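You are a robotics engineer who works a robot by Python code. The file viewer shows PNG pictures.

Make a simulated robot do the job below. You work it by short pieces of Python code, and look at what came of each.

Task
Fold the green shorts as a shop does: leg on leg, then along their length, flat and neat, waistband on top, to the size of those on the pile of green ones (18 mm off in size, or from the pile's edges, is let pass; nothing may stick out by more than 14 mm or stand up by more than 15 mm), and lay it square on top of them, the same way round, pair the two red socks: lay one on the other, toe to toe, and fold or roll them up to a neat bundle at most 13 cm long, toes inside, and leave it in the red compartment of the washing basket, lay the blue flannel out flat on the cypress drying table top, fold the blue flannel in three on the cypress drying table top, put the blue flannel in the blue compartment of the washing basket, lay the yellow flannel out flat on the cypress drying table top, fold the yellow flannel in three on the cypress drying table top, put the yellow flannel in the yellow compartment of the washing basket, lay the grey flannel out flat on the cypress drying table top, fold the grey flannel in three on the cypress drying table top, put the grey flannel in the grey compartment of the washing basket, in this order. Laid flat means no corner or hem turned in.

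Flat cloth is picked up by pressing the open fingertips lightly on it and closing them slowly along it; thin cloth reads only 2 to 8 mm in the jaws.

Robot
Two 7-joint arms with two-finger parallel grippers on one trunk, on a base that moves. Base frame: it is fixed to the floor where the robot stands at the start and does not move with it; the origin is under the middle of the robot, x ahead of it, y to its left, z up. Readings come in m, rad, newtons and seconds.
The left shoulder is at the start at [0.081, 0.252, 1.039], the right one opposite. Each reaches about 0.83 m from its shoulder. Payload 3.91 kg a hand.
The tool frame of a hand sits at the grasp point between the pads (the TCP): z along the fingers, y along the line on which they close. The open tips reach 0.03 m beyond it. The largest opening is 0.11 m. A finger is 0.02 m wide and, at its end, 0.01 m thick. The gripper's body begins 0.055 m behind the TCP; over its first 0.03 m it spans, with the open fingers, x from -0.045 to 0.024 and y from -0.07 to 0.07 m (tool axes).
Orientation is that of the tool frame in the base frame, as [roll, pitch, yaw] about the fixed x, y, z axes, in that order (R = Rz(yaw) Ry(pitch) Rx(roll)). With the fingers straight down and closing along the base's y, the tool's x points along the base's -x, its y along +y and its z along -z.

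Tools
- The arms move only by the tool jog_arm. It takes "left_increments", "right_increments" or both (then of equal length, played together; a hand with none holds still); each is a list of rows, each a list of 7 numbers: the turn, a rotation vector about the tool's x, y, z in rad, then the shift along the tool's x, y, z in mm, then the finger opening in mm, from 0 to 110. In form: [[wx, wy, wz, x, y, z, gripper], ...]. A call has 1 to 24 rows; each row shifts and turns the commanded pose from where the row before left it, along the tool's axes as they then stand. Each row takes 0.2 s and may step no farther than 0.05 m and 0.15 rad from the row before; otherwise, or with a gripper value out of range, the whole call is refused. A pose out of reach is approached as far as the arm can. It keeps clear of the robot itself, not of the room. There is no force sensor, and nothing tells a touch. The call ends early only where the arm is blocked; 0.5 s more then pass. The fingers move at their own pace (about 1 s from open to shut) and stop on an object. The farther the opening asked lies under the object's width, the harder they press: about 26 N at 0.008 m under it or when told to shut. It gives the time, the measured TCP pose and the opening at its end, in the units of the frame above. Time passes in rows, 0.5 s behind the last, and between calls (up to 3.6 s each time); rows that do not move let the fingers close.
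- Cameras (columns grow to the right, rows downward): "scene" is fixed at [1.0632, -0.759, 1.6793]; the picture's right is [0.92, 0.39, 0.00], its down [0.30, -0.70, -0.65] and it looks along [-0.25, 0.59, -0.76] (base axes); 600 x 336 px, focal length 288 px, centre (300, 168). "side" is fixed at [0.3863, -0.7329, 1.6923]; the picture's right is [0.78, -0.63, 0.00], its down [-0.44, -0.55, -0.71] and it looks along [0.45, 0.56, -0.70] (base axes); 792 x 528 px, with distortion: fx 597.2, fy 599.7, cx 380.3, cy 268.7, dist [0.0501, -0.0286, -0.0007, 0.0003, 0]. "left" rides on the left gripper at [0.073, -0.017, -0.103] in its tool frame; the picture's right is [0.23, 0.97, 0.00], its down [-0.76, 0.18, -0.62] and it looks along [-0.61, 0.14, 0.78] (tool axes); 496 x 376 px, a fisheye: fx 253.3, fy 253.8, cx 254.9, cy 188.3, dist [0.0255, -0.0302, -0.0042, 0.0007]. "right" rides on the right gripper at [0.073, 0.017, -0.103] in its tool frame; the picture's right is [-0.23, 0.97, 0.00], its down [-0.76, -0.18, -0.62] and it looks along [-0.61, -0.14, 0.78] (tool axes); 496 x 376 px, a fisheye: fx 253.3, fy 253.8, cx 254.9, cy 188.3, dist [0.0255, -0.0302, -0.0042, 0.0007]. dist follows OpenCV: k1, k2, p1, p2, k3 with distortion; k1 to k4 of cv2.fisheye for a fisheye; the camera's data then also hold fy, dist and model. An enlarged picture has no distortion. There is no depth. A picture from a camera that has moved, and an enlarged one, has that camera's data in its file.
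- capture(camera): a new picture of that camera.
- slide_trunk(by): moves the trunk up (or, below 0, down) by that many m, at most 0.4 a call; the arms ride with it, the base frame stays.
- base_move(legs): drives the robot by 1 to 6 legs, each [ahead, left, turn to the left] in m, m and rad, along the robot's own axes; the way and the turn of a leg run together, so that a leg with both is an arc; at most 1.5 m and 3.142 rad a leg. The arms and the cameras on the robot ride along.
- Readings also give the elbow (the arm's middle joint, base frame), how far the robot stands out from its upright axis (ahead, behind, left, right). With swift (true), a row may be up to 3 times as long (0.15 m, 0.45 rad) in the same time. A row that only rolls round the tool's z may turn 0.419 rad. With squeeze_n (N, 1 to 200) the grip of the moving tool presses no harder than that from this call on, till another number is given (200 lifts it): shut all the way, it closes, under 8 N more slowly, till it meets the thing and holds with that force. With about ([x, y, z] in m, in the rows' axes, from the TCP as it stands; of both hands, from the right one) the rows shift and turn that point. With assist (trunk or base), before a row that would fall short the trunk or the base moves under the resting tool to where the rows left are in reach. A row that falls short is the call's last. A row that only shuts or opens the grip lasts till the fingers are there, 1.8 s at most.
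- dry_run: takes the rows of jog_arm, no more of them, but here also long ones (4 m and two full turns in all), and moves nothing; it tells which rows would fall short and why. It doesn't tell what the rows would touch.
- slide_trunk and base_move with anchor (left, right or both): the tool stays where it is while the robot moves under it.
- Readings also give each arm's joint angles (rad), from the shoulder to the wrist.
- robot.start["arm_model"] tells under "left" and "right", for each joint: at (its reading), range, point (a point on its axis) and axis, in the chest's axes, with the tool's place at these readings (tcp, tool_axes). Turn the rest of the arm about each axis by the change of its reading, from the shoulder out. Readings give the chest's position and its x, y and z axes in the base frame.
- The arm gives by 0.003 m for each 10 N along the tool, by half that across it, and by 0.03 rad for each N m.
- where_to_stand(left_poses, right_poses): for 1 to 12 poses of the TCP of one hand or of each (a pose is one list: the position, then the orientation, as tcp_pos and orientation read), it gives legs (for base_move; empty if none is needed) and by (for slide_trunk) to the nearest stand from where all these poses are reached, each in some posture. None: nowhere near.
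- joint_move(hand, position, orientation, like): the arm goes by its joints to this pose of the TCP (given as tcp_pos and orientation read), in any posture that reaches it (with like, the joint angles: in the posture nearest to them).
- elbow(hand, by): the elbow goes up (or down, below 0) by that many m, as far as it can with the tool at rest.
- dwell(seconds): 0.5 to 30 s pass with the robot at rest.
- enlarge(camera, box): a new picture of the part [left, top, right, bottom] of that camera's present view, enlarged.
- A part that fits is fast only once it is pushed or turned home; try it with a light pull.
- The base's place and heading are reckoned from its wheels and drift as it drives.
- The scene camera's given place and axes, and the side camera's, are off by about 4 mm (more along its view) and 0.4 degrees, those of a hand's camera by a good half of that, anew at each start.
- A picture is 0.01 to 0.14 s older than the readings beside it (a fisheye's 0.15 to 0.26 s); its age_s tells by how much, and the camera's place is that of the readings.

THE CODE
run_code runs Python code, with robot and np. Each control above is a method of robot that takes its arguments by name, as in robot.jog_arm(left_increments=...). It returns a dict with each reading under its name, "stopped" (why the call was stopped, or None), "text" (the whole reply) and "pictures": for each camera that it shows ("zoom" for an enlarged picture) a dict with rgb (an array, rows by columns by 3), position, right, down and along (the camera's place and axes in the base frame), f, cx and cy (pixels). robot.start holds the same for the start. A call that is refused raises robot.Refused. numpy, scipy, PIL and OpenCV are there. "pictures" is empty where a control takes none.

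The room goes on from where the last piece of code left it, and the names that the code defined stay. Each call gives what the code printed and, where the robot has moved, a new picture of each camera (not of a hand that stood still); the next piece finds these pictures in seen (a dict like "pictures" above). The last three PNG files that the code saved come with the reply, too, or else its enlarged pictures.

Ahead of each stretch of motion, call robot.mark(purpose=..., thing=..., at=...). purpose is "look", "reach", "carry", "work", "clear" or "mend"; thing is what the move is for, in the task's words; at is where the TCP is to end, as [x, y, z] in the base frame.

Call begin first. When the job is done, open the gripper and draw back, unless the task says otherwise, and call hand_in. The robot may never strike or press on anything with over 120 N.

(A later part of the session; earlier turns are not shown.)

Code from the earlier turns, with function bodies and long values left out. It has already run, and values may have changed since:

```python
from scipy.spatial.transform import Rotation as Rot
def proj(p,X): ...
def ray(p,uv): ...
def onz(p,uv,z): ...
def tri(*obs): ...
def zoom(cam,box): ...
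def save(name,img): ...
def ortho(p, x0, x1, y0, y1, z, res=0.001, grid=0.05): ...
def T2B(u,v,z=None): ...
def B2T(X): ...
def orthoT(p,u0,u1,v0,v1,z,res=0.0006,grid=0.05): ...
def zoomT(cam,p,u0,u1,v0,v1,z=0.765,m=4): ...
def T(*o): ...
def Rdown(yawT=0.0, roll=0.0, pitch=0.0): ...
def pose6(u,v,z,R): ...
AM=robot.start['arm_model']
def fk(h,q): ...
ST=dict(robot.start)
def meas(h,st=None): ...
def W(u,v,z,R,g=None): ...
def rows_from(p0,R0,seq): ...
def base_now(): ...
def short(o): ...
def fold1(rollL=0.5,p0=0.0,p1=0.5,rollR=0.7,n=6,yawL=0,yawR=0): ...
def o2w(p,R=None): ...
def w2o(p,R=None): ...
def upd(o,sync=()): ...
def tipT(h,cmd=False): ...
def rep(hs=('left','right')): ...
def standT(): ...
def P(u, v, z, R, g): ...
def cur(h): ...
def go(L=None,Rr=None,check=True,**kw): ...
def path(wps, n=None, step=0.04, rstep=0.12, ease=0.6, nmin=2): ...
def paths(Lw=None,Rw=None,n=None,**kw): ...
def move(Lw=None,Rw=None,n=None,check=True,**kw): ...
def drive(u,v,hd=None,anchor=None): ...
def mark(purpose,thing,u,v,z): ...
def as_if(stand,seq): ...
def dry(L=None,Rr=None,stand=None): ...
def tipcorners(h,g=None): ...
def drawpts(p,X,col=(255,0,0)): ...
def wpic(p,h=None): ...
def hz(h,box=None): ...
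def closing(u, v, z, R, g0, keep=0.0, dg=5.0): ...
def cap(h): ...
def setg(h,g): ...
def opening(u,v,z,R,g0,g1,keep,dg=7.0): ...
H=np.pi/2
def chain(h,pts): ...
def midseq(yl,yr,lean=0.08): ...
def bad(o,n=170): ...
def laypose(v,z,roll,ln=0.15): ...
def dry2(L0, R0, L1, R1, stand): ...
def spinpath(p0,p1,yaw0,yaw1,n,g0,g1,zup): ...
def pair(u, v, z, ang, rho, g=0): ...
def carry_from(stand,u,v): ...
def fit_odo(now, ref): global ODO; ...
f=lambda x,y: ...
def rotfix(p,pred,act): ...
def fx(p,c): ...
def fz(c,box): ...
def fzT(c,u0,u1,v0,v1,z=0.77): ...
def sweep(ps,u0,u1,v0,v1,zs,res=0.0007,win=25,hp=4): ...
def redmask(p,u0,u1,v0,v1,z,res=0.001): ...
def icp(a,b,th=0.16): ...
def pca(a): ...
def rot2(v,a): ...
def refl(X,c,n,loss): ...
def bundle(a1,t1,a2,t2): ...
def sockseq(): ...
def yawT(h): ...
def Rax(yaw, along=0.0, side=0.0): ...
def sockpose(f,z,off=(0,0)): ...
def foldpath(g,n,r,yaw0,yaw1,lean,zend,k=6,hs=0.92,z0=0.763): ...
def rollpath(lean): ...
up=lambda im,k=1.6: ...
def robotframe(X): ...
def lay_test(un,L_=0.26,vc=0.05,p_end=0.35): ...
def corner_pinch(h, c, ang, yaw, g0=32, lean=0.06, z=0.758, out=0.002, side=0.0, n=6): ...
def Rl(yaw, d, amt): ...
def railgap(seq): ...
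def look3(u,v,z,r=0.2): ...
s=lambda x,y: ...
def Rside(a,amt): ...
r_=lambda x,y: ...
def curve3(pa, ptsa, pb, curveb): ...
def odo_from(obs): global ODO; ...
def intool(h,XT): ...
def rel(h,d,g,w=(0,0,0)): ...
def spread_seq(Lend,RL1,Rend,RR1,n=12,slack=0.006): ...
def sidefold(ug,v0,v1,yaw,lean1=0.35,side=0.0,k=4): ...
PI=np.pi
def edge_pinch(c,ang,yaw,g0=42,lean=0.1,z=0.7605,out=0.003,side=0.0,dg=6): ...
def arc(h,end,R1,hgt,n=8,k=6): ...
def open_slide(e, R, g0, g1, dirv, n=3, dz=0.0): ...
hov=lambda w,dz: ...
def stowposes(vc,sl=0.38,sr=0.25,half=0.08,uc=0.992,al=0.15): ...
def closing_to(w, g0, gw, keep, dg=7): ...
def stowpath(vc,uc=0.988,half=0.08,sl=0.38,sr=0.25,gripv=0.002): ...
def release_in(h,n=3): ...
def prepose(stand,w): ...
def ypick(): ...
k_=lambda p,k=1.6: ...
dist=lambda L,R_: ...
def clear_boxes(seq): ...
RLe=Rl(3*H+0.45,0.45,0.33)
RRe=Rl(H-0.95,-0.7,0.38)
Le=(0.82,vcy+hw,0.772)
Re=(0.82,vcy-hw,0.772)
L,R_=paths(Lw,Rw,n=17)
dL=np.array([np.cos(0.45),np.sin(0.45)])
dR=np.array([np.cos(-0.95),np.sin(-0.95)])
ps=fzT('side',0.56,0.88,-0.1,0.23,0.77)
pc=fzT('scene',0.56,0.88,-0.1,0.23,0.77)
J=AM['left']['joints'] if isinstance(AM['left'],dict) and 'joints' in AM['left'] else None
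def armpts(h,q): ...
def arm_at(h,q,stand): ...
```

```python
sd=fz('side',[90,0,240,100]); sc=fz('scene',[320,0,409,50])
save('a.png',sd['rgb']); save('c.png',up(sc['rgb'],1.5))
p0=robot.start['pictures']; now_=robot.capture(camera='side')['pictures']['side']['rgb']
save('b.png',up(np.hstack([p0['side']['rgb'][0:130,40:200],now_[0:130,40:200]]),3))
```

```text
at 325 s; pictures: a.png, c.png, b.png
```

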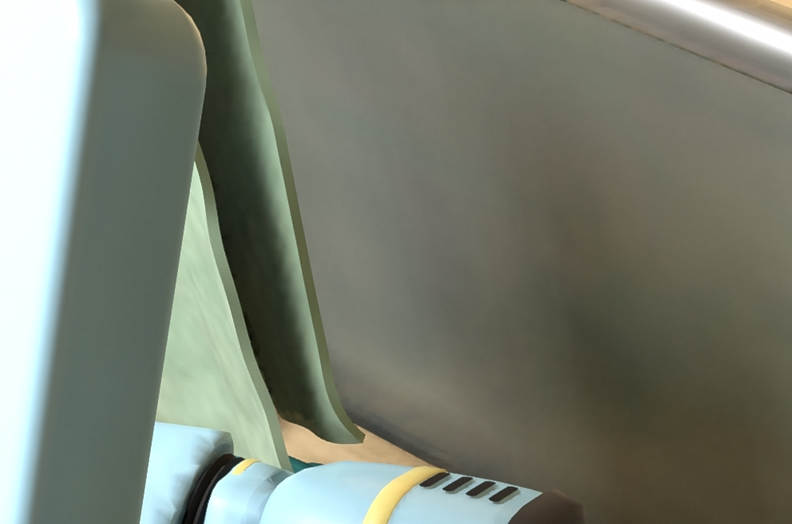

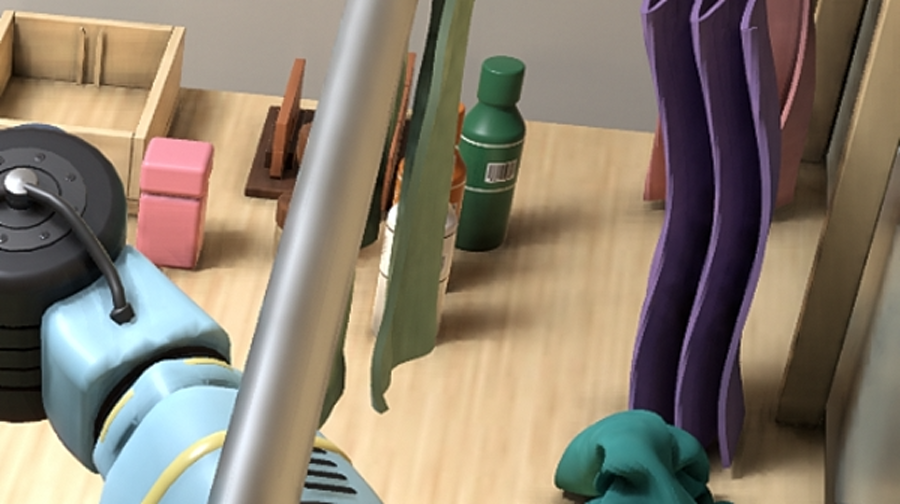

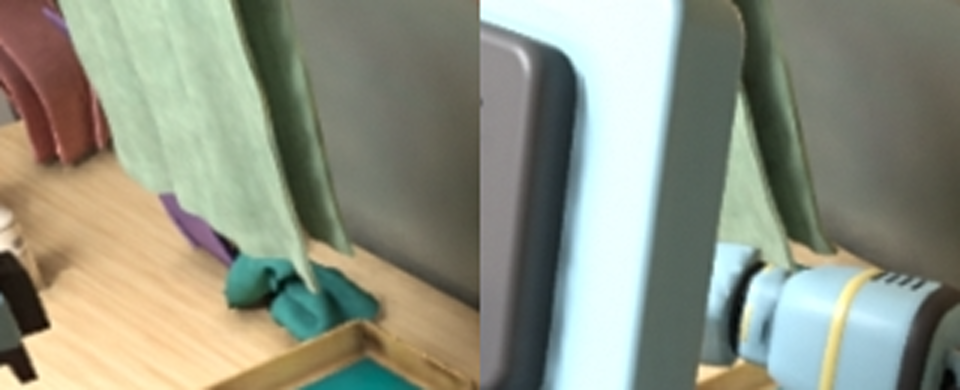

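```python
print(T((sd,(363,440)),(sc,k_((382,411),1.5))))
sfull=fz('side',[0,0,792,528])
print(T((fx(robot.capture(camera='side')['pictures']['side'],'side') if False else sd,((145.3-90)*792/150,97.7*792/150)),(sc,k_((318,432),1.5))))
def elbow_est(stand,W,h='left'):
    c,s__=np.cos(stand[2]),np.sin(stand[2]); sg=1 if h=='left' else -1
    S=np.array([stand[0]+0.077*c-sg*0.252*s__,stand[1]+0.077*s__+sg*0.252*c]); d=np.array(W)-S; n=np.linalg.norm(d); d/=n
    a=(n*n+0.335**2-0.307**2)/(2*n); hh=np.sqrt(max(0,0.335**2-a*a)); return (S+a*d+sg*hh*np.array([-d[1],d[0]])).round(3),round(n,3)
print(elbow_est((0.269,0.1785,-0.479),(0.822,0.166)))
for st in [(0.285,0.226,-0.48),(0.235,0.22,-0.42),(0.24,0.20,-0.38),(0.25,0.17,-0.3)]:
    print(st,elbow_est(st,(0.765,0.21)),elbow_est(st,(0.765,-0.085)))
    for name,(v0,v1) in (('L>R',(0.185,0.068)),('R>L',(-0.06,0.068))):
        L=sidefold(0.832,v0,v1,np.pi-0.01,side=0.25); R_=sidefold(0.616,v0,v1,0.0)
        hi=lambda s:[(s[0][0]+np.array([0,0,0.05]),s[0][1],0)]+s
        print('   ',name,bad(dry(hi(L),hi(R_),st),110))
```

```text
(array([0.8682, 0.4139, 1.0358]), [0.0004, 0.0004])
(array([0.8384, 0.4384, 1.0073]), [0.0029, 0.0029])
(array([0.772, 0.469]), np.float64(0.42))
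(0.285, 0.226, -0.48) (array([0.789, 0.516]), np.float64(0.359)) (array([0.744, 0.221]), np.float64(0.58))
    L>R {}
    R>L {}
(0.235, 0.22, -0.42) (array([0.729, 0.515]), np.float64(0.413)) (array([0.667, 0.206]), np.float64(0.617))
    L>R {}
    R>L {}
(0.24, 0.2, -0.38) (array([0.722, 0.514]), np.float64(0.41)) (array([0.676, 0.209]), np.float64(0.608))
    L>R {}
    R>L {}
(0.25, 0.17, -0.3) (array([0.709, 0.512]), np.float64(0.408)) (array([0.682, 0.211]), np.float64(0.599))
    L>R {}
    R>L {}
at 325 s; pictures: scene, side, 726_zoom.png
```

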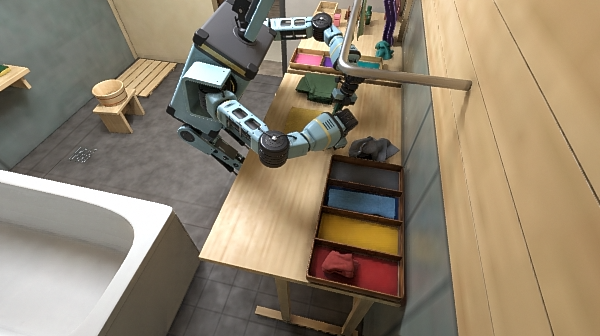

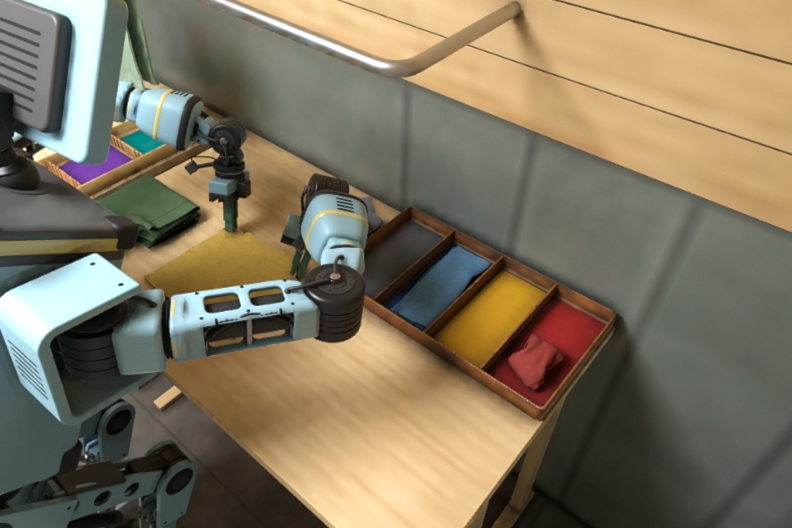

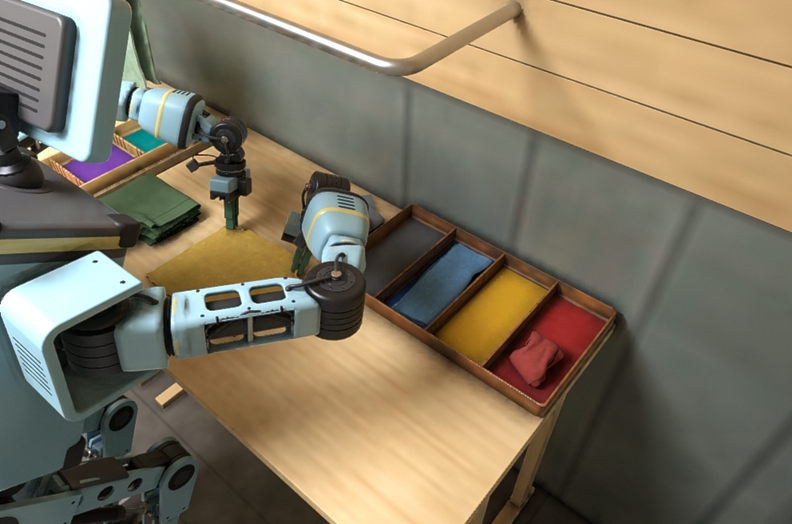

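```python
Lo=open_slide(Le,RLe,5,38,dL,n=3,dz=0.002); Ro=open_slide(Re,RRe,5,38,dR,n=3,dz=0.002)
eL=B2T(Lo[-1][0]+0.03*RLe[:,2]); eR=B2T(Ro[-1][0]+0.03*RRe[:,2])
L=Lo+path([Lo[-1],P(eL[0]+0.012,eL[1]+0.006,0.812,RLe,42),P(0.835,0.20,0.865,Rl(3*H-0.25,1.5,0.1),42)],n=7,ease=0.3)
R_=Ro+path([Ro[-1],P(eR[0]+0.006,eR[1]-0.008,0.815,RRe,42),P(0.76,-0.02,0.87,Rl(0.4,-1.2,0.1),42)],n=7,ease=0.3)
print(clear_boxes(L),clear_boxes(R_))
mark('clear','yellow flannel',0.835,0.20,0.865)
go(L,R_); upd(robot.dwell(seconds=1.0)); rep()
ps=fzT('side',0.56,0.88,-0.1,0.23,0.77); save('s.png',ps['rgb'])
pl=cap('left'); pr=cap('right')
save('l.png',orthoT(pl,0.55,0.9,-0.12,0.25,0.764)); save('r.png',orthoT(pr,0.55,0.9,-0.12,0.25,0.764))
```

```text
{'pile': 0.059, 'basket': 0.235} {'pile': 0.247, 'basket': 0.007}
left tip [0.8354 0.1999 0.8649] err mm [ 0.5 -0.1 -0.1] rot [0.001 0.002 0.001] grip 0.0415 q [2.494, 0.393, -1.906, 1.597, -1.204, 1.29, 2.396]
right tip [ 0.7609 -0.0203  0.8702] err mm [ 0.8 -0.1  0.2] rot [-0.    -0.004 -0.   ] grip 0.0419 q [2.257, 0.731, -1.536, 2.005, -1.405, 1.552, -2.229]
t 328.2 base [0.3002 0.112  0.0289] chest [0.3474, 0.182, 1.0501] None
at 328 s; pictures: scene, right, left, side, s.png, l.png, r.png
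```

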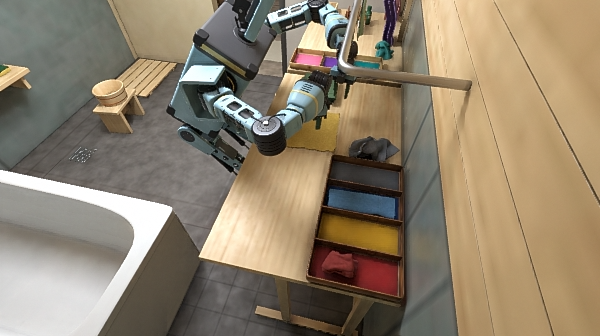

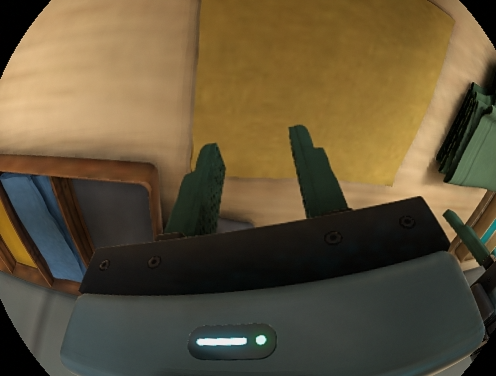

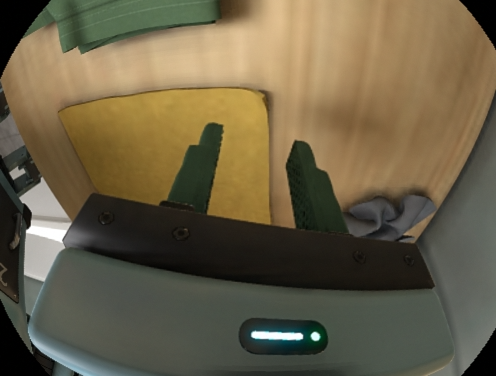

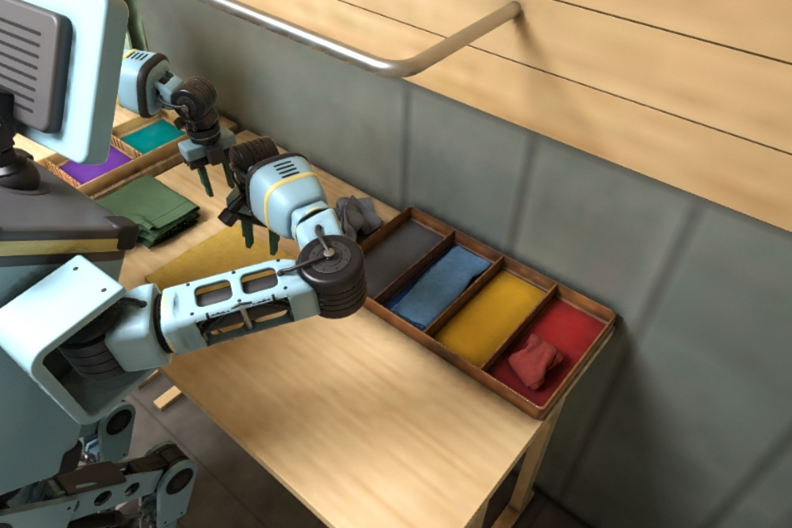

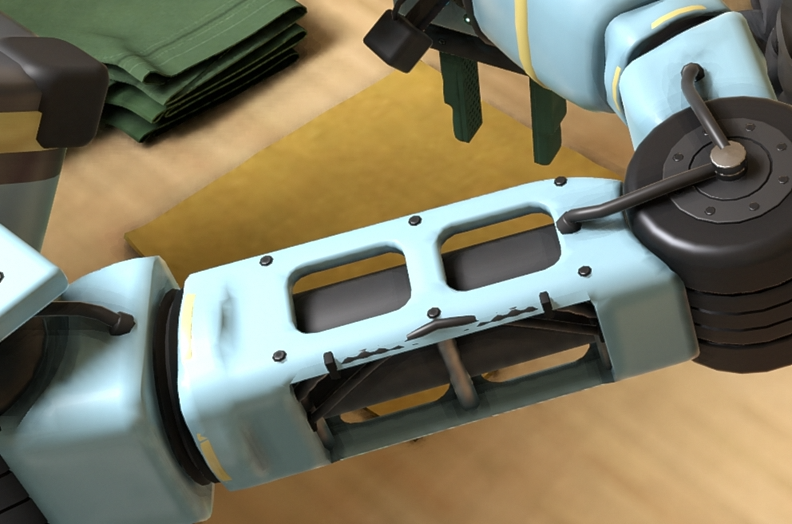

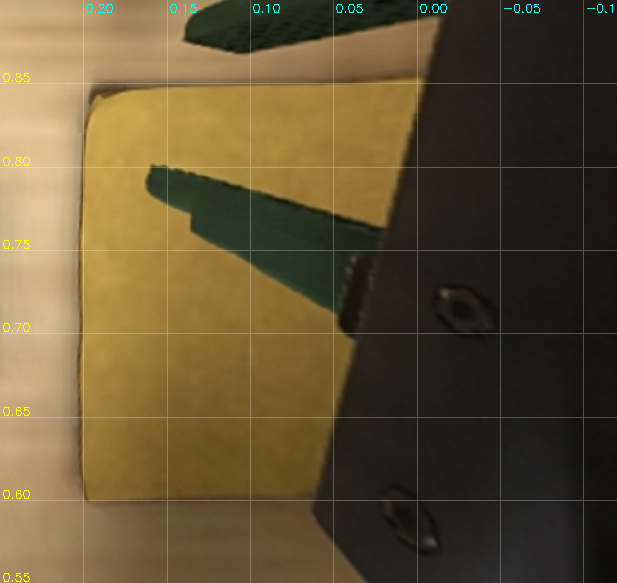

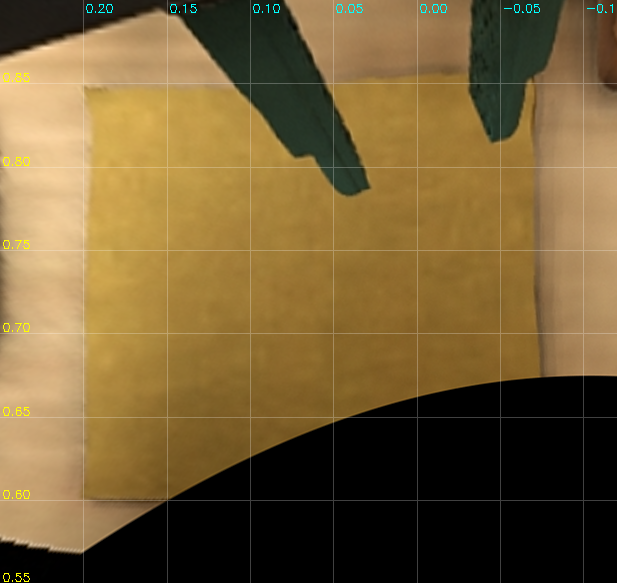

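```python
zl=hz('left',[225,60,305,140]); save('l.png',zl['rgb'])
pc=fzT('scene',0.78,0.88,0.13,0.22,0.77); pc2=fzT('scene',0.78,0.88,-0.10,0.0,0.77)
save('c.png',np.vstack([pc['rgb'],pc2['rgb']]))
zr=hz('right',[350,150,430,210]); zr2=hz('right',[160,140,240,200]); save('r.png',np.hstack([zr['rgb'],zr2['rgb']]))
```

```text
at 328 s; pictures: l.png, c.png, r.png
```

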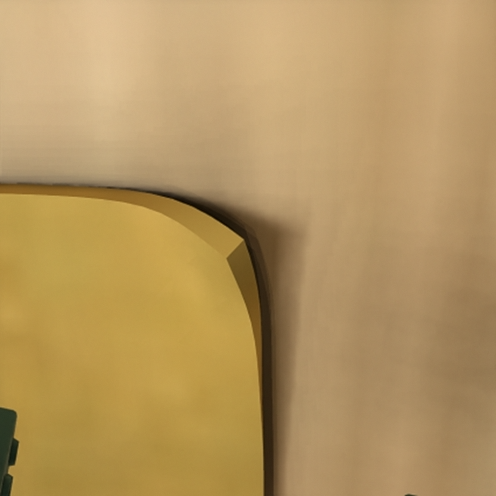

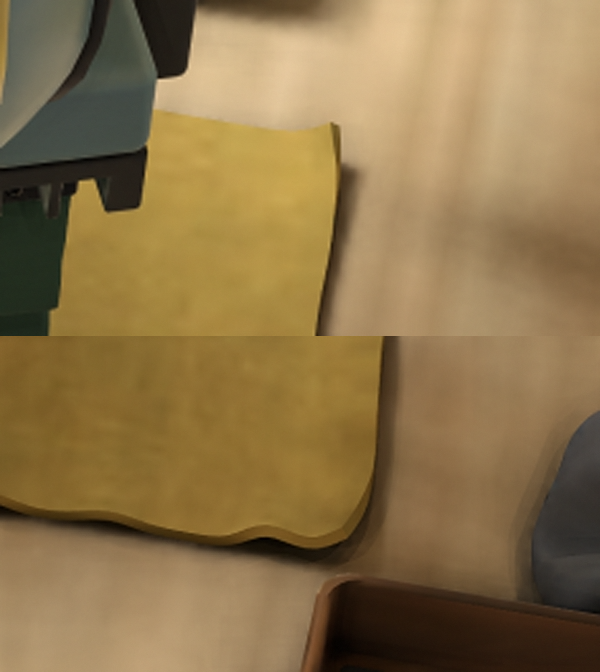

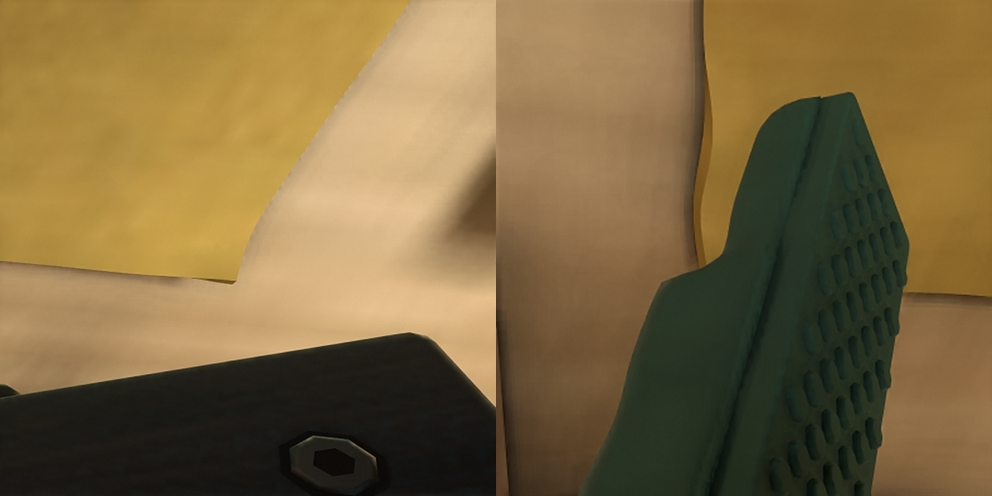

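```python
a_=T((zl,(227,258)),(pc,(331,122))); b_=T((zl,(244,238)),(pc,(340,126))); print(a_,b_,(a_[0]-b_[0]).round(4))
print(T((zl,(227,258)),(zr,(233,283))))
print(B2T(zl['position']))
for z in (0.765,0.77,0.775,0.78): print(z,B2T(onz(zl,(227,258),z)).round(4),B2T(onz(pc,(331,122),z)).round(4),B2T(onz(zr,(235,281),z)).round(4))
```

```text
(array([0.8388, 0.1927, 0.776 ]), [0.0024, 0.0024]) (array([0.8416, 0.1948, 0.7733]), [0.0024, 0.0024]) [-0.0028 -0.0021  0.0027]
(array([0.8416, 0.1916, 0.7735]), [0.0004, 0.0004])
[0.8384 0.2875 0.9897]
0.765 [0.8414 0.188  0.765 ] [0.8355 0.2065 0.765 ] [0.8469 0.2005 0.765 ]
0.77 [0.8413 0.1902 0.77  ] [0.8359 0.2002 0.77  ] [0.8436 0.1953 0.77  ]
0.775 [0.8412 0.1924 0.775 ] [0.8363 0.1939 0.775 ] [0.8404 0.1901 0.775 ]
0.78 [0.8412 0.1946 0.78  ] [0.8366 0.1876 0.78  ] [0.8371 0.1849 0.78  ]
at 328 s; pictures: none, as the robot has not moved
```

```python
fr=B2T(onz(pc2,(347,198),0.772)); print(fr, B2T(onz(pc2,(262,190),0.769)))
def press_with(h,pt,out,R,g,z=0.7625,slide=0.004):
    # the finger on the side 'out' lands on pt and slides outward a little
    y=B2T(R[:,1]+T2B(0,0,0))[:2]; y=y/np.linalg.norm(y)*np.sign(y@np.array(out)); m=np.array(pt)-y*(g/2000+0.005); o=np.array(out)/np.linalg.norm(out)
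    return [P(*(m-o*0.001),0.795,R,g),P(*m,0.776,R,g),P(*(m+o*slide),z,R,g)]
RLq=Rax(3*H-0.05,0,0); RRq=Rax(0.55,0,0)
Lw=press_with('left',(0.839,0.190),(1,1),RLq,42); Rw=press_with('right',(fr[0]+0.002,fr[1]+0.001),(1,-1),RRq,42)
L,R_=paths(Lw[:2],Rw[:2],n=6)
L+=path(Lw[1:],n=2); R_+=path(Rw[1:],n=2); L+=[L[-1]]*10; R_+=[R_[-1]]*10
print(clear_boxes(L),clear_boxes(R_),bad(dry(L,R_)))
mark('mend','yellow flannel',0.817,0.193,0.7625)
go(L,R_); rep()
pc=fzT('scene',0.78,0.88,0.13,0.22,0.77); pc2=fzT('scene',0.78,0.88,-0.10,0.0,0.77)
save('c.png',np.vstack([pc['rgb'],pc2['rgb']]))
zl=hz('left',[170,50,340,220]); zr=hz('right',[170,50,340,220]); save('r.png',np.hstack([zl['rgb'],zr['rgb']]))
```

```text
[ 0.8495 -0.0644  0.772 ] [ 0.8196 -0.0642  0.769 ]
{'pile': 0.041, 'basket': 0.252} {'pile': 0.223, 'basket': 0.026} {}
left tip [0.8152 0.1937 0.7631] err mm [-0.4 -0.3  0.6] rot [-0.007  0.003  0.003] grip 0.0415 q [2.384, 0.309, -2.042, 1.642, -1.36, 1.157, 2.726]
right tip [ 0.84   -0.045   0.7633] err mm [-0.5 -1.1  0.8] rot [ 0.003  0.    -0.   ] grip 0.042 q [2.105, 0.642, -1.665, 1.709, -1.63, 1.449, -2.585]
t 331.8 base [0.3002 0.112  0.0289] chest [0.3474, 0.1824, 1.0508] None
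at 332 s; pictures: scene, right, left, side, c.png, r.png
```

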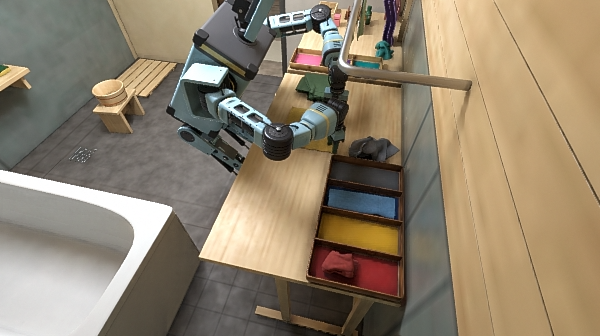

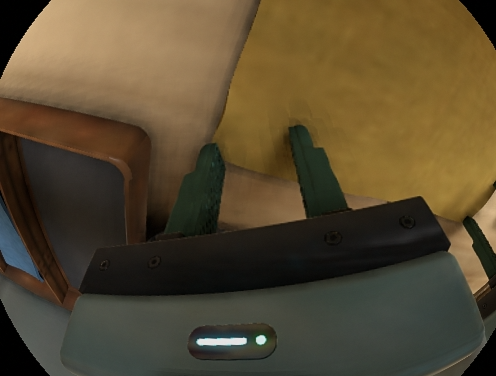

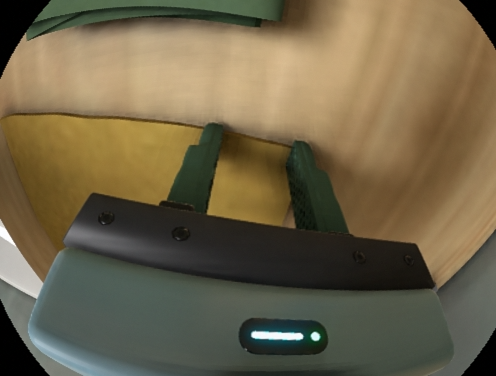

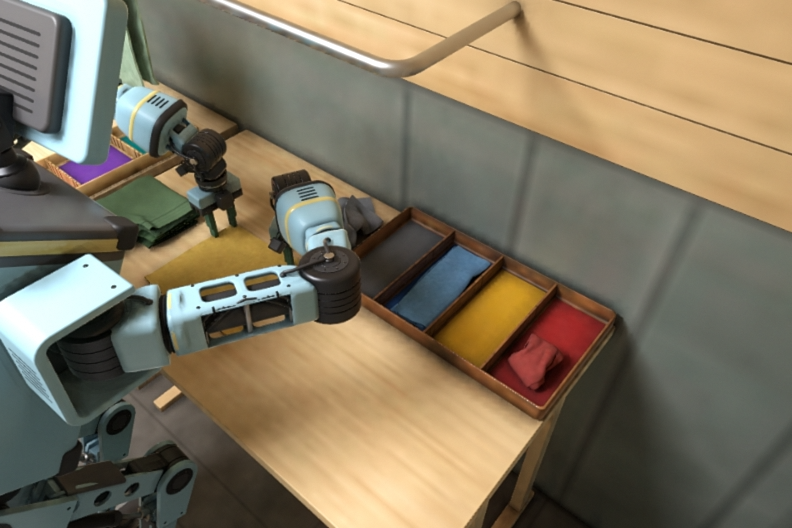

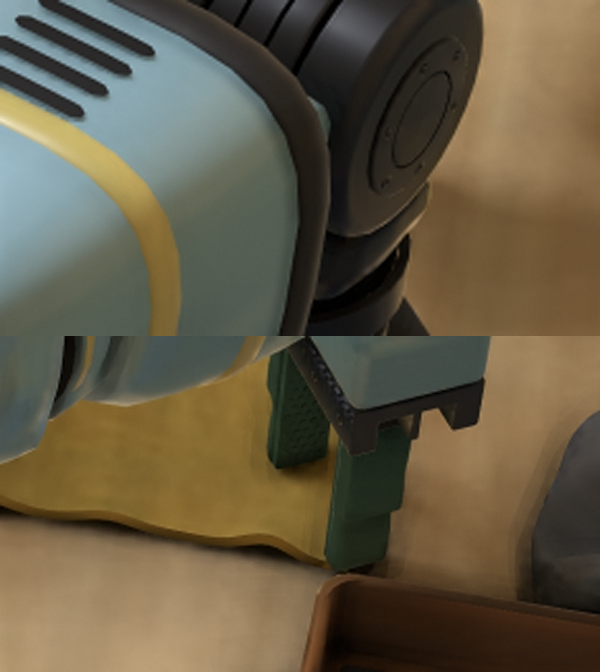

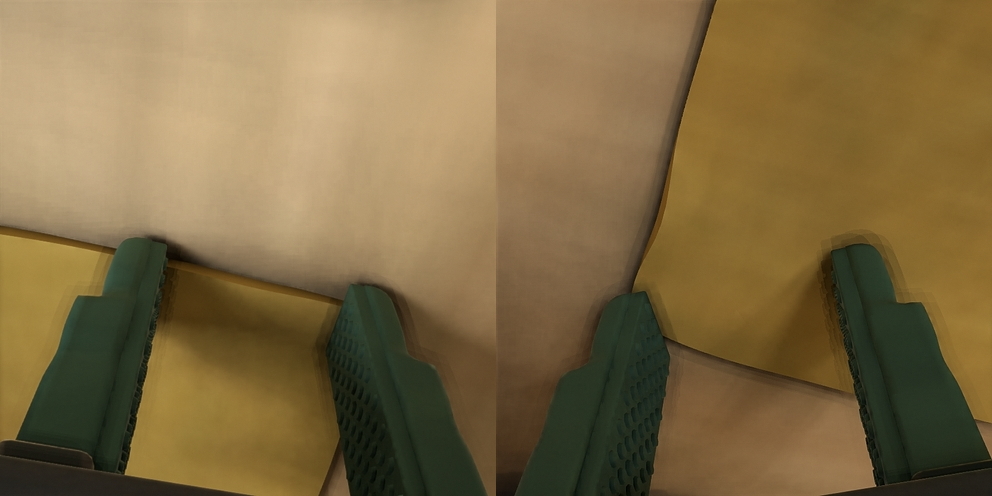

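```python
eL=tipT('left',True); eR=tipT('right',True)
Lw=[P(eL[0],eL[1],0.785,RLq,42),P(0.835,0.215,0.86,Rax(PI+0.75,-0.05,0.1),42)]
Rw=[P(eR[0]-0.003,eR[1]+0.002,0.785,RRq,42),P(0.70,0.06,0.86,Rax(0.3,0,0),42)]
L,R_=paths(Lw,Rw); print(len(L),bad(dry(L,R_)))
mark('clear','yellow flannel',0.835,0.215,0.86)
go(L,R_); upd(robot.dwell(seconds=1.0)); rep()
pc=fzT('scene',0.78,0.88,0.13,0.22,0.77); pc2=fzT('scene',0.78,0.88,-0.10,0.0,0.77)
save('c.png',np.vstack([pc['rgb'],pc2['rgb']]))
pl=cap('left'); save('l.png',up(pl['rgb']))
pr=cap('right'); save('r.png',up(pr['rgb']))
```

```text
9 {}
left tip [0.8356 0.2151 0.8595] err mm [ 0.6  0.3 -0.5] rot [-0.003  0.    -0.003] grip 0.0414 q [2.524, 0.384, -1.936, 1.689, -1.363, 1.309, 1.944]
right tip [0.6996 0.0597 0.8613] err mm [-0.4 -0.4  1.3] rot [ 0.    -0.001 -0.001] grip 0.0417 q [2.269, 0.457, -1.553, 2.096, -1.45, 1.58, -1.766]
t 335.1 base [0.3002 0.112  0.0289] chest [0.3478, 0.1824, 1.0515] None
at 335 s; pictures: scene, right, left, side, c.png, l.png, r.png
```

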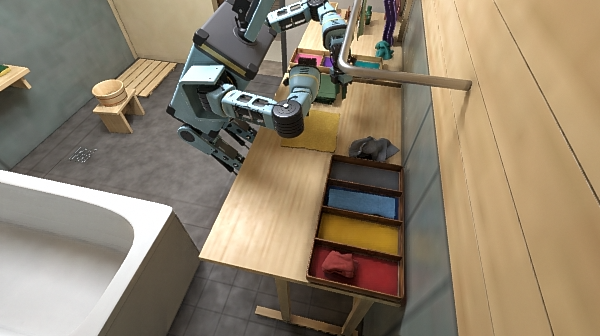

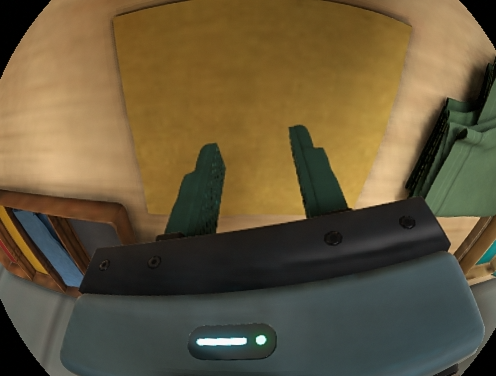

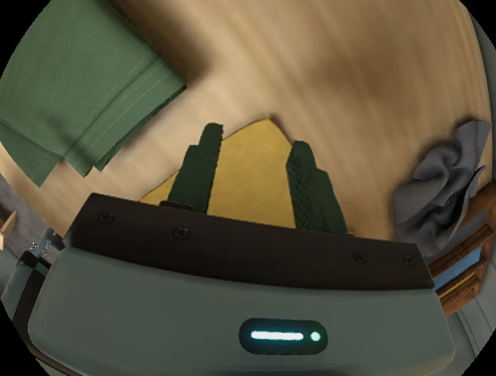

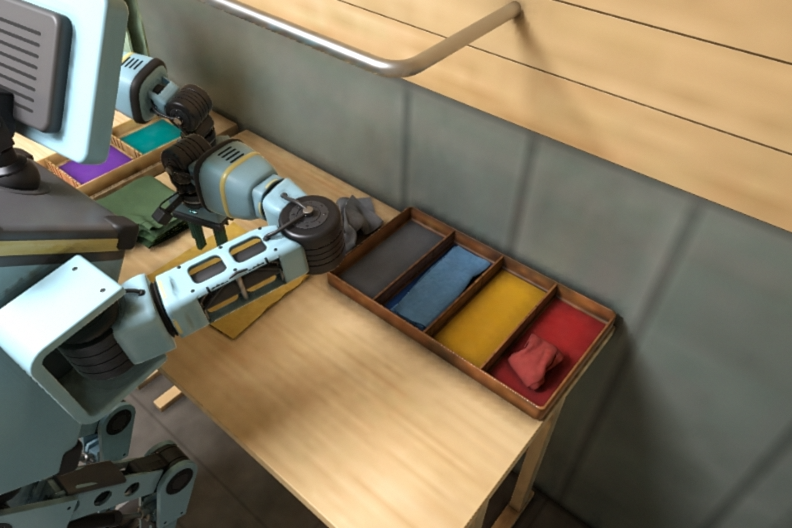

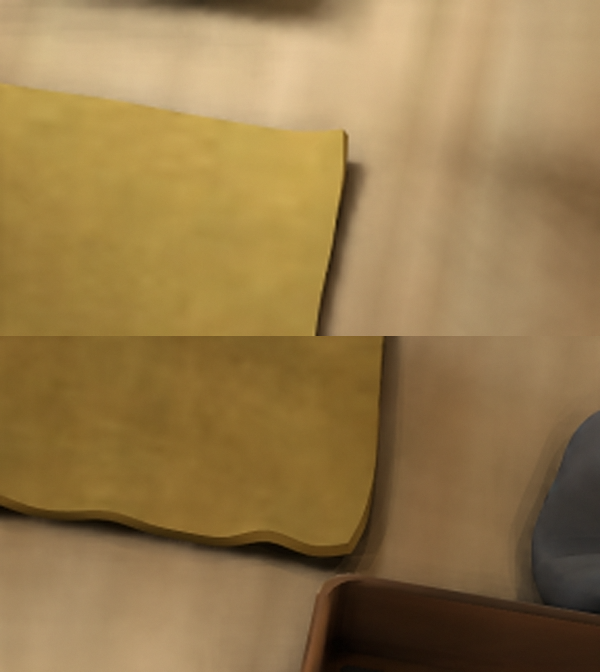

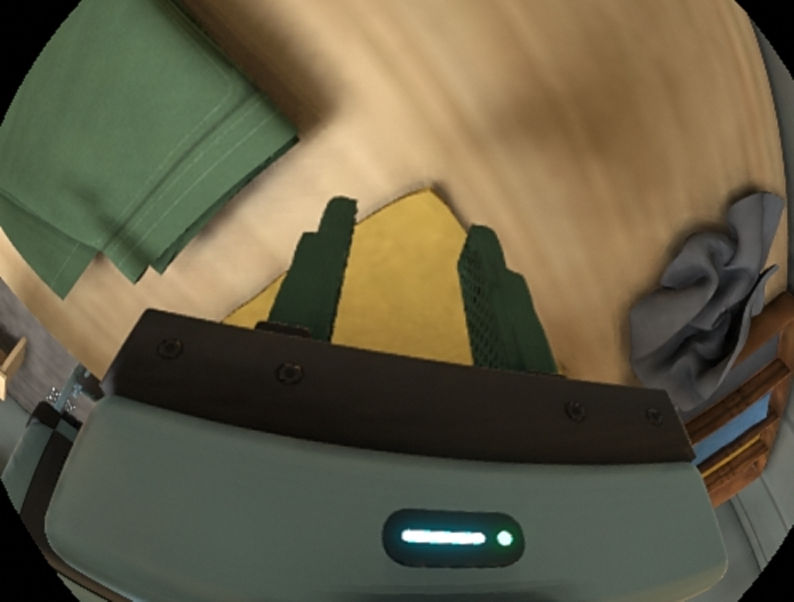

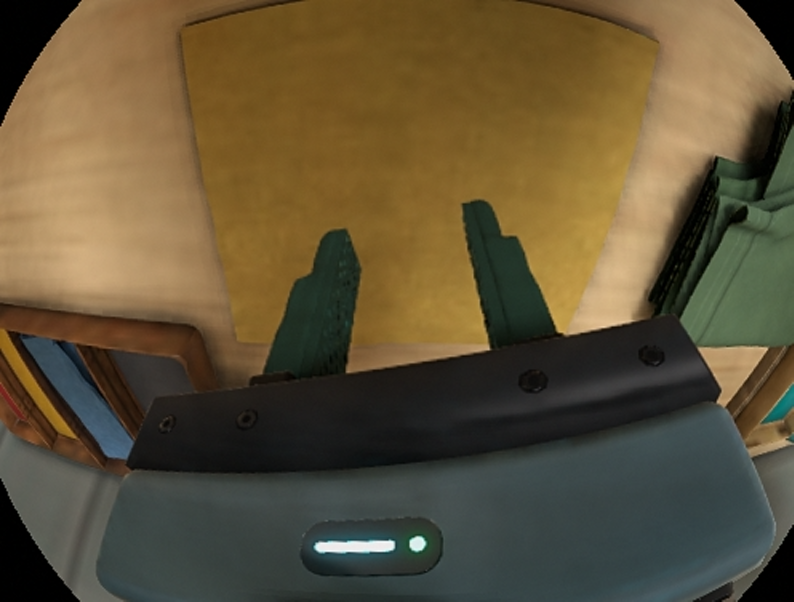

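```python
refs=[B2T(onz(pr,k_(q),0.765)) for q in ((180,27),(659,43),(236,341))]; print(np.round(refs,4))
mark('reach','yellow flannel',0.83,0.18,0.80)
drive(0.25,0.175,-0.33)
SL=0.2
Lw,Lc=edge_pinch((0.829,0.197),-H,PI,side=SL,z=0.762); Rw,Rc=edge_pinch((0.617,0.199),-H,0.0)
L,R_=paths([hov(Lw[0],0.03)],[hov(Rw[0],0.03)]); print(len(L),clear_boxes(L+Lw+Lc),clear_boxes(R_+Rw+Rc),bad(dry(L+Lw+[Lc[-1]],R_+Rw+[Rc[-1]])))
go(L,R_); rep(); print(arm_at('left',ST['left_joint angles'],standT())[[3,4,5]].round(3).tolist())
pl=cap('left'); pr=cap('right')
save('l.png',orthoT(pl,0.55,0.9,-0.12,0.25,0.764)); save('r.png',orthoT(pr,0.55,0.9,-0.12,0.25,0.764))
```

```text
[[ 0.6158 -0.0779  0.765 ]
 [ 0.6024  0.1994  0.765 ]
 [ 0.8583 -0.075   0.765 ]]
7 {'pile': 0.006, 'basket': 0.184} {'pile': 0.013, 'basket': 0.243} {}
left tip [0.8292 0.1779 0.8143] err mm [ 0.6 -1.   0.3] rot [-0.001  0.003  0.002] grip 0.0414 q [2.471, 0.705, -2.016, 1.883, -1.602, 1.155, 1.494]
right tip [0.6171 0.1814 0.8123] err mm [-0.2  0.5 -0.3] rot [-0.004 -0.004 -0.002] grip 0.0417 q [2.217, -0.208, -1.646, 1.658, -1.524, 1.583, -1.602]
t 338.7 base [ 0.248   0.1739 -0.3231] chest [0.2844, 0.208, 1.0528] None
[[0.714, 0.488, 1.114], [0.758, 0.397, 1.09], [0.787, 0.2, 1.029]]
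at 339 s; pictures: scene, right, left, side, l.png, r.png
```

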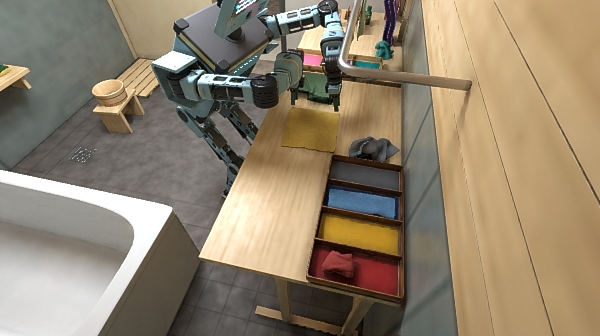

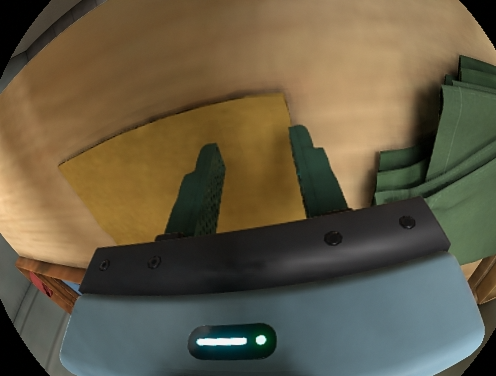

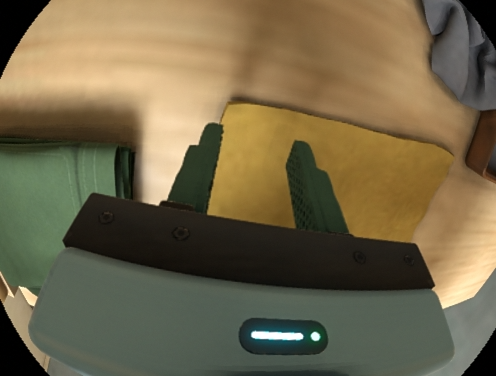

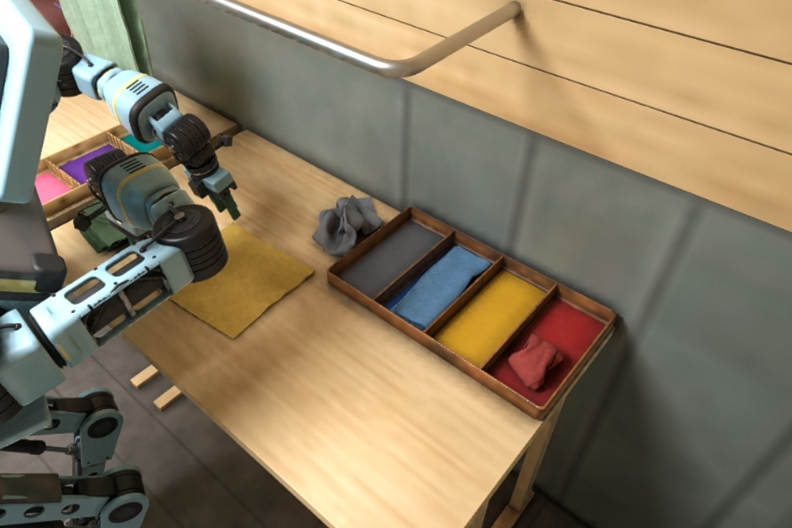

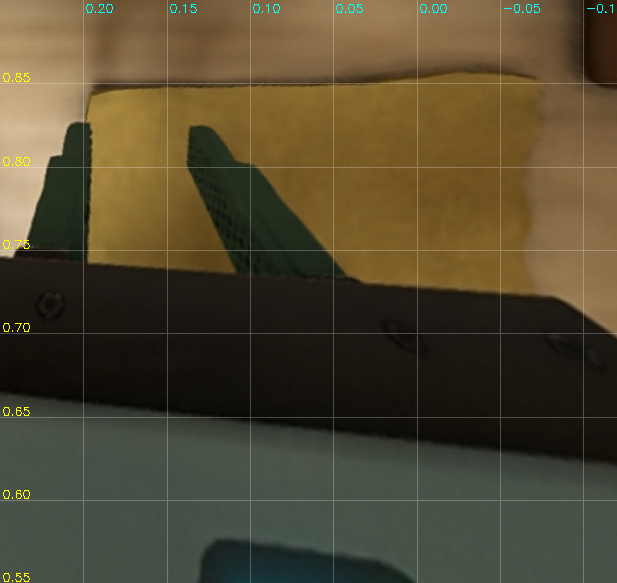

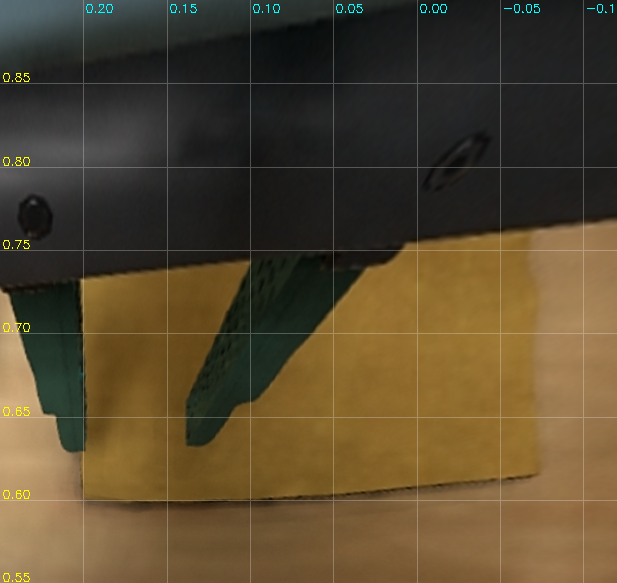

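```python
SL=0.15
Lw,Lc=edge_pinch((0.830,0.196),-H,PI,side=SL,z=0.7615,lean=0.08); Rw,Rc=edge_pinch((0.618,0.201),-H,0.0,lean=0.08)
L,R_=paths(Lw[1:],Rw[1:],n=3); print(clear_boxes(L+Lc),clear_boxes(R_+Rc))
mark('reach','yellow flannel',0.83,0.178,0.7615)
go(L+Lc,R_+Rc); rep()
assert ST['left_grip_width']>0.002 and ST['right_grip_width']>0.002
RLf=Rax(PI,0.4,SL); RRf=Rax(0,-0.4,0)
Le=(0.833,0.067,0.780); Re=(0.621,0.071,0.779)
L,R_=paths(arc('left',Le,RLf,0.042),arc('right',Re,RRf,0.042),n=9)
Lo=open_slide(Le,RLf,6,42,(0,-1),n=4); Ro=open_slide(Re,RRf,5,42,(0,-1),n=4)
print(bad(dry(L+Lo,R_+Ro)))
mark('work','yellow flannel',*Le)
go(L,R_); rep()
mark('clear','yellow flannel',0.833,0.05,0.784)
go(Lo,Ro); rep()
zl=hz('left',[170,50,340,220]); zr=hz('right',[170,50,340,220]); save('r.png',np.hstack([zl['rgb'],zr['rgb']]))
save('c0.png',up(fzT('scene',0.57,0.9,-0.08,0.17,0.77)['rgb'],1.5))
```

```text
{'pile': 0.011, 'basket': 0.211} {'pile': 0.015, 'basket': 0.278}
left tip [0.8293 0.1579 0.7651] err mm [-0.2 -1.3  2.1] rot [ 0.001  0.001 -0.001] grip 0.0063 q [2.374, 0.609, -2.042, 1.777, -1.609, 1.105, 1.487]
right tip [0.6189 0.1654 0.7629] err mm [0.5 1.6 0.9] rot [-0.003 -0.002 -0.002] grip 0.0067 q [2.14, -0.154, -1.731, 1.696, -1.611, 1.497, -1.607]
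t 341.1 base [ 0.248   0.1739 -0.3231] chest [0.2839, 0.2082, 1.0525] None
{}
left tip [0.8335 0.0652 0.7817] err mm [ 1.  -1.7  1.7] rot [ 0.     0.002 -0.   ] grip 0.0032 q [2.327, 0.0, -2.079, 1.138, -1.41, 1.562, 1.389]
right tip [0.6222 0.071  0.7788] err mm [ 1.1  0.3 -0.2] rot [0.001 0.    0.001] grip 0.0063 q [1.984, 0.44, -1.576, 2.025, -1.614, 1.19, -1.906]
t 343.5 base [ 0.248   0.1739 -0.3231] chest [0.2844, 0.2084, 1.0525] None
left tip [0.8323 0.0501 0.7849] err mm [-0.4 -0.7  0.4] rot [0.001 0.002 0.002] grip 0.0422 q [2.313, -0.049, -2.07, 1.061, -1.403, 1.581, 1.361]
right tip [0.6216 0.0553 0.7838] err mm [0.3 1.4 0.4] rot [0.001 0.    0.001] grip 0.0421 q [1.991, 0.485, -1.562, 2.04, -1.592, 1.201, -1.941]
t 344.8 base [ 0.248   0.1739 -0.3231] chest [0.2845, 0.2082, 1.0525] None
at 345 s; pictures: scene, right, left, side, r.png, c0.png
```

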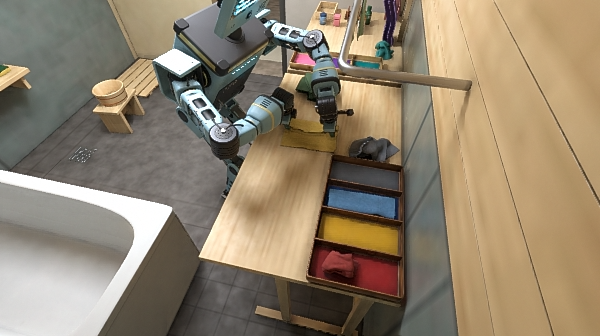

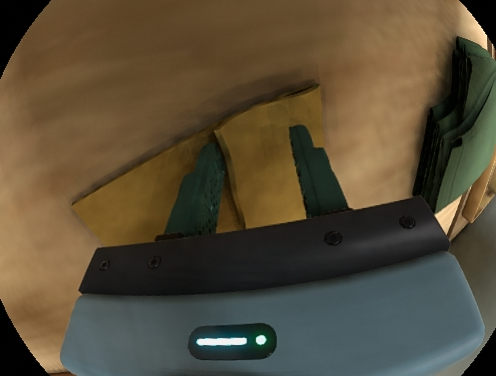

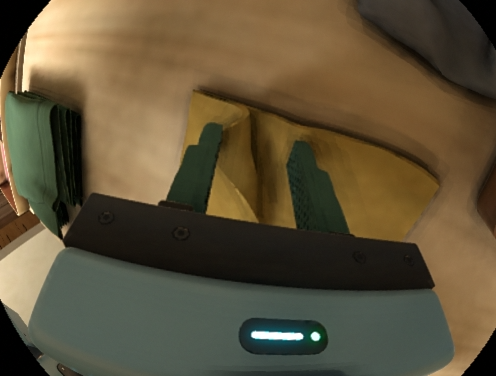

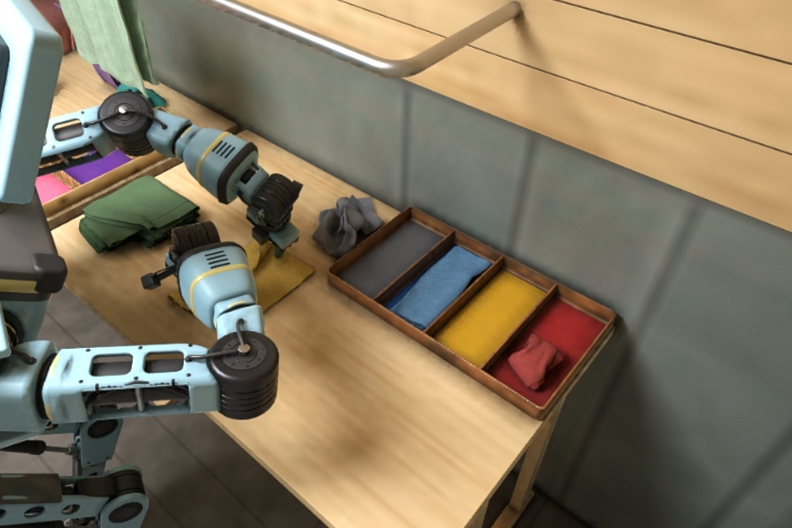

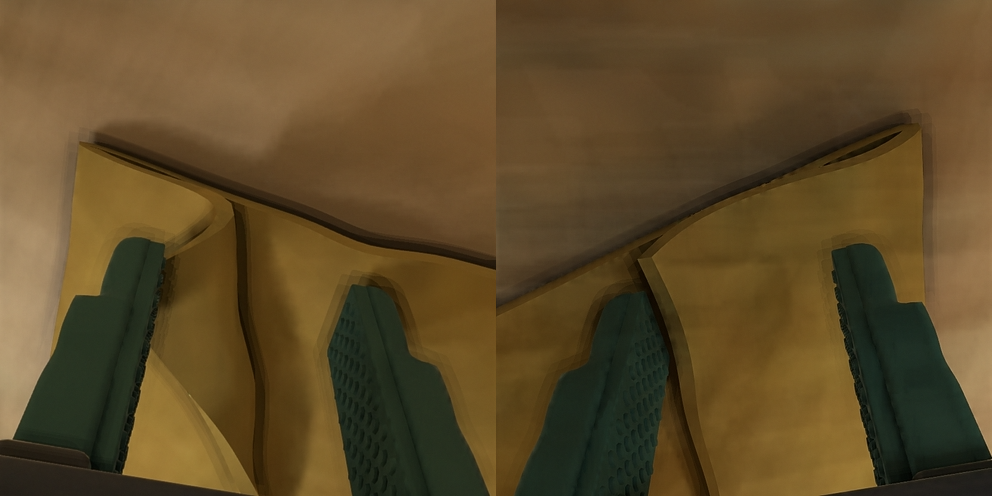

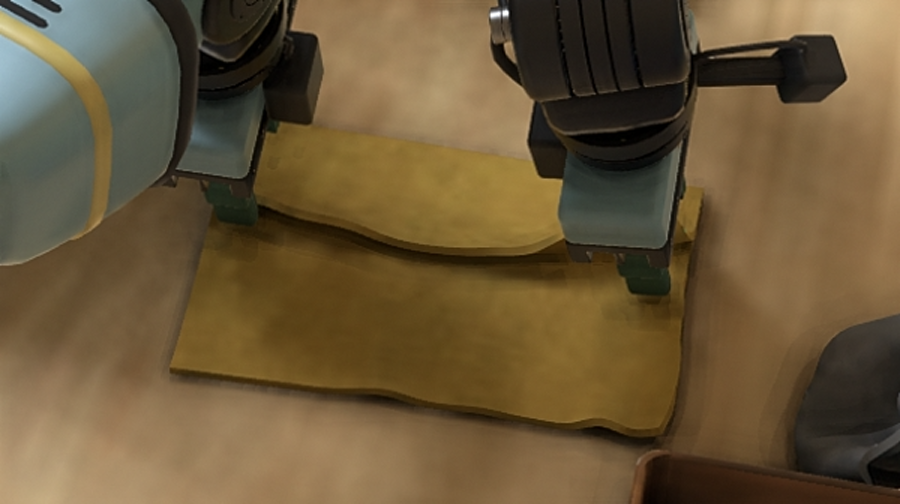

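```python
Lw=[P(0.833,0.030,0.782,Rax(PI,0.25,SL),42),P(0.834,0.005,0.784,Rax(PI,0.15,SL),42)]
Rw=[P(0.621,0.040,0.80,RRf,42),P(0.625,0.008,0.812,Rax(0,-0.25,0),42)]
mark('clear','yellow flannel',0.834,0.005,0.784)
move(Lw,Rw,n=5); rep()
zl=hz('left',[110,40,340,220]); zr=hz('right',[170,40,400,220]); save('r.png',np.hstack([zl['rgb'],zr['rgb']]))
save('c0.png',up(fzT('scene',0.57,0.9,-0.08,0.17,0.77)['rgb'],1.5))
```

```text
left tip [0.8326 0.0051 0.7865] err mm [-1.3 -0.2  2.5] rot [ 0.001  0.001 -0.001] grip 0.0422 q [2.309, 0.002, -1.981, 1.11, -1.421, 1.401, 1.391]
right tip [0.6257 0.0085 0.8129] err mm [0.5 0.7 0.9] rot [-0.003  0.     0.003] grip 0.0421 q [2.094, 0.522, -1.55, 2.044, -1.527, 1.358, -1.955]
t 346.2 base [ 0.248   0.1739 -0.3231] chest [0.2845, 0.2082, 1.0525] None
at 346 s; pictures: scene, right, left, side, r.png, c0.png
```

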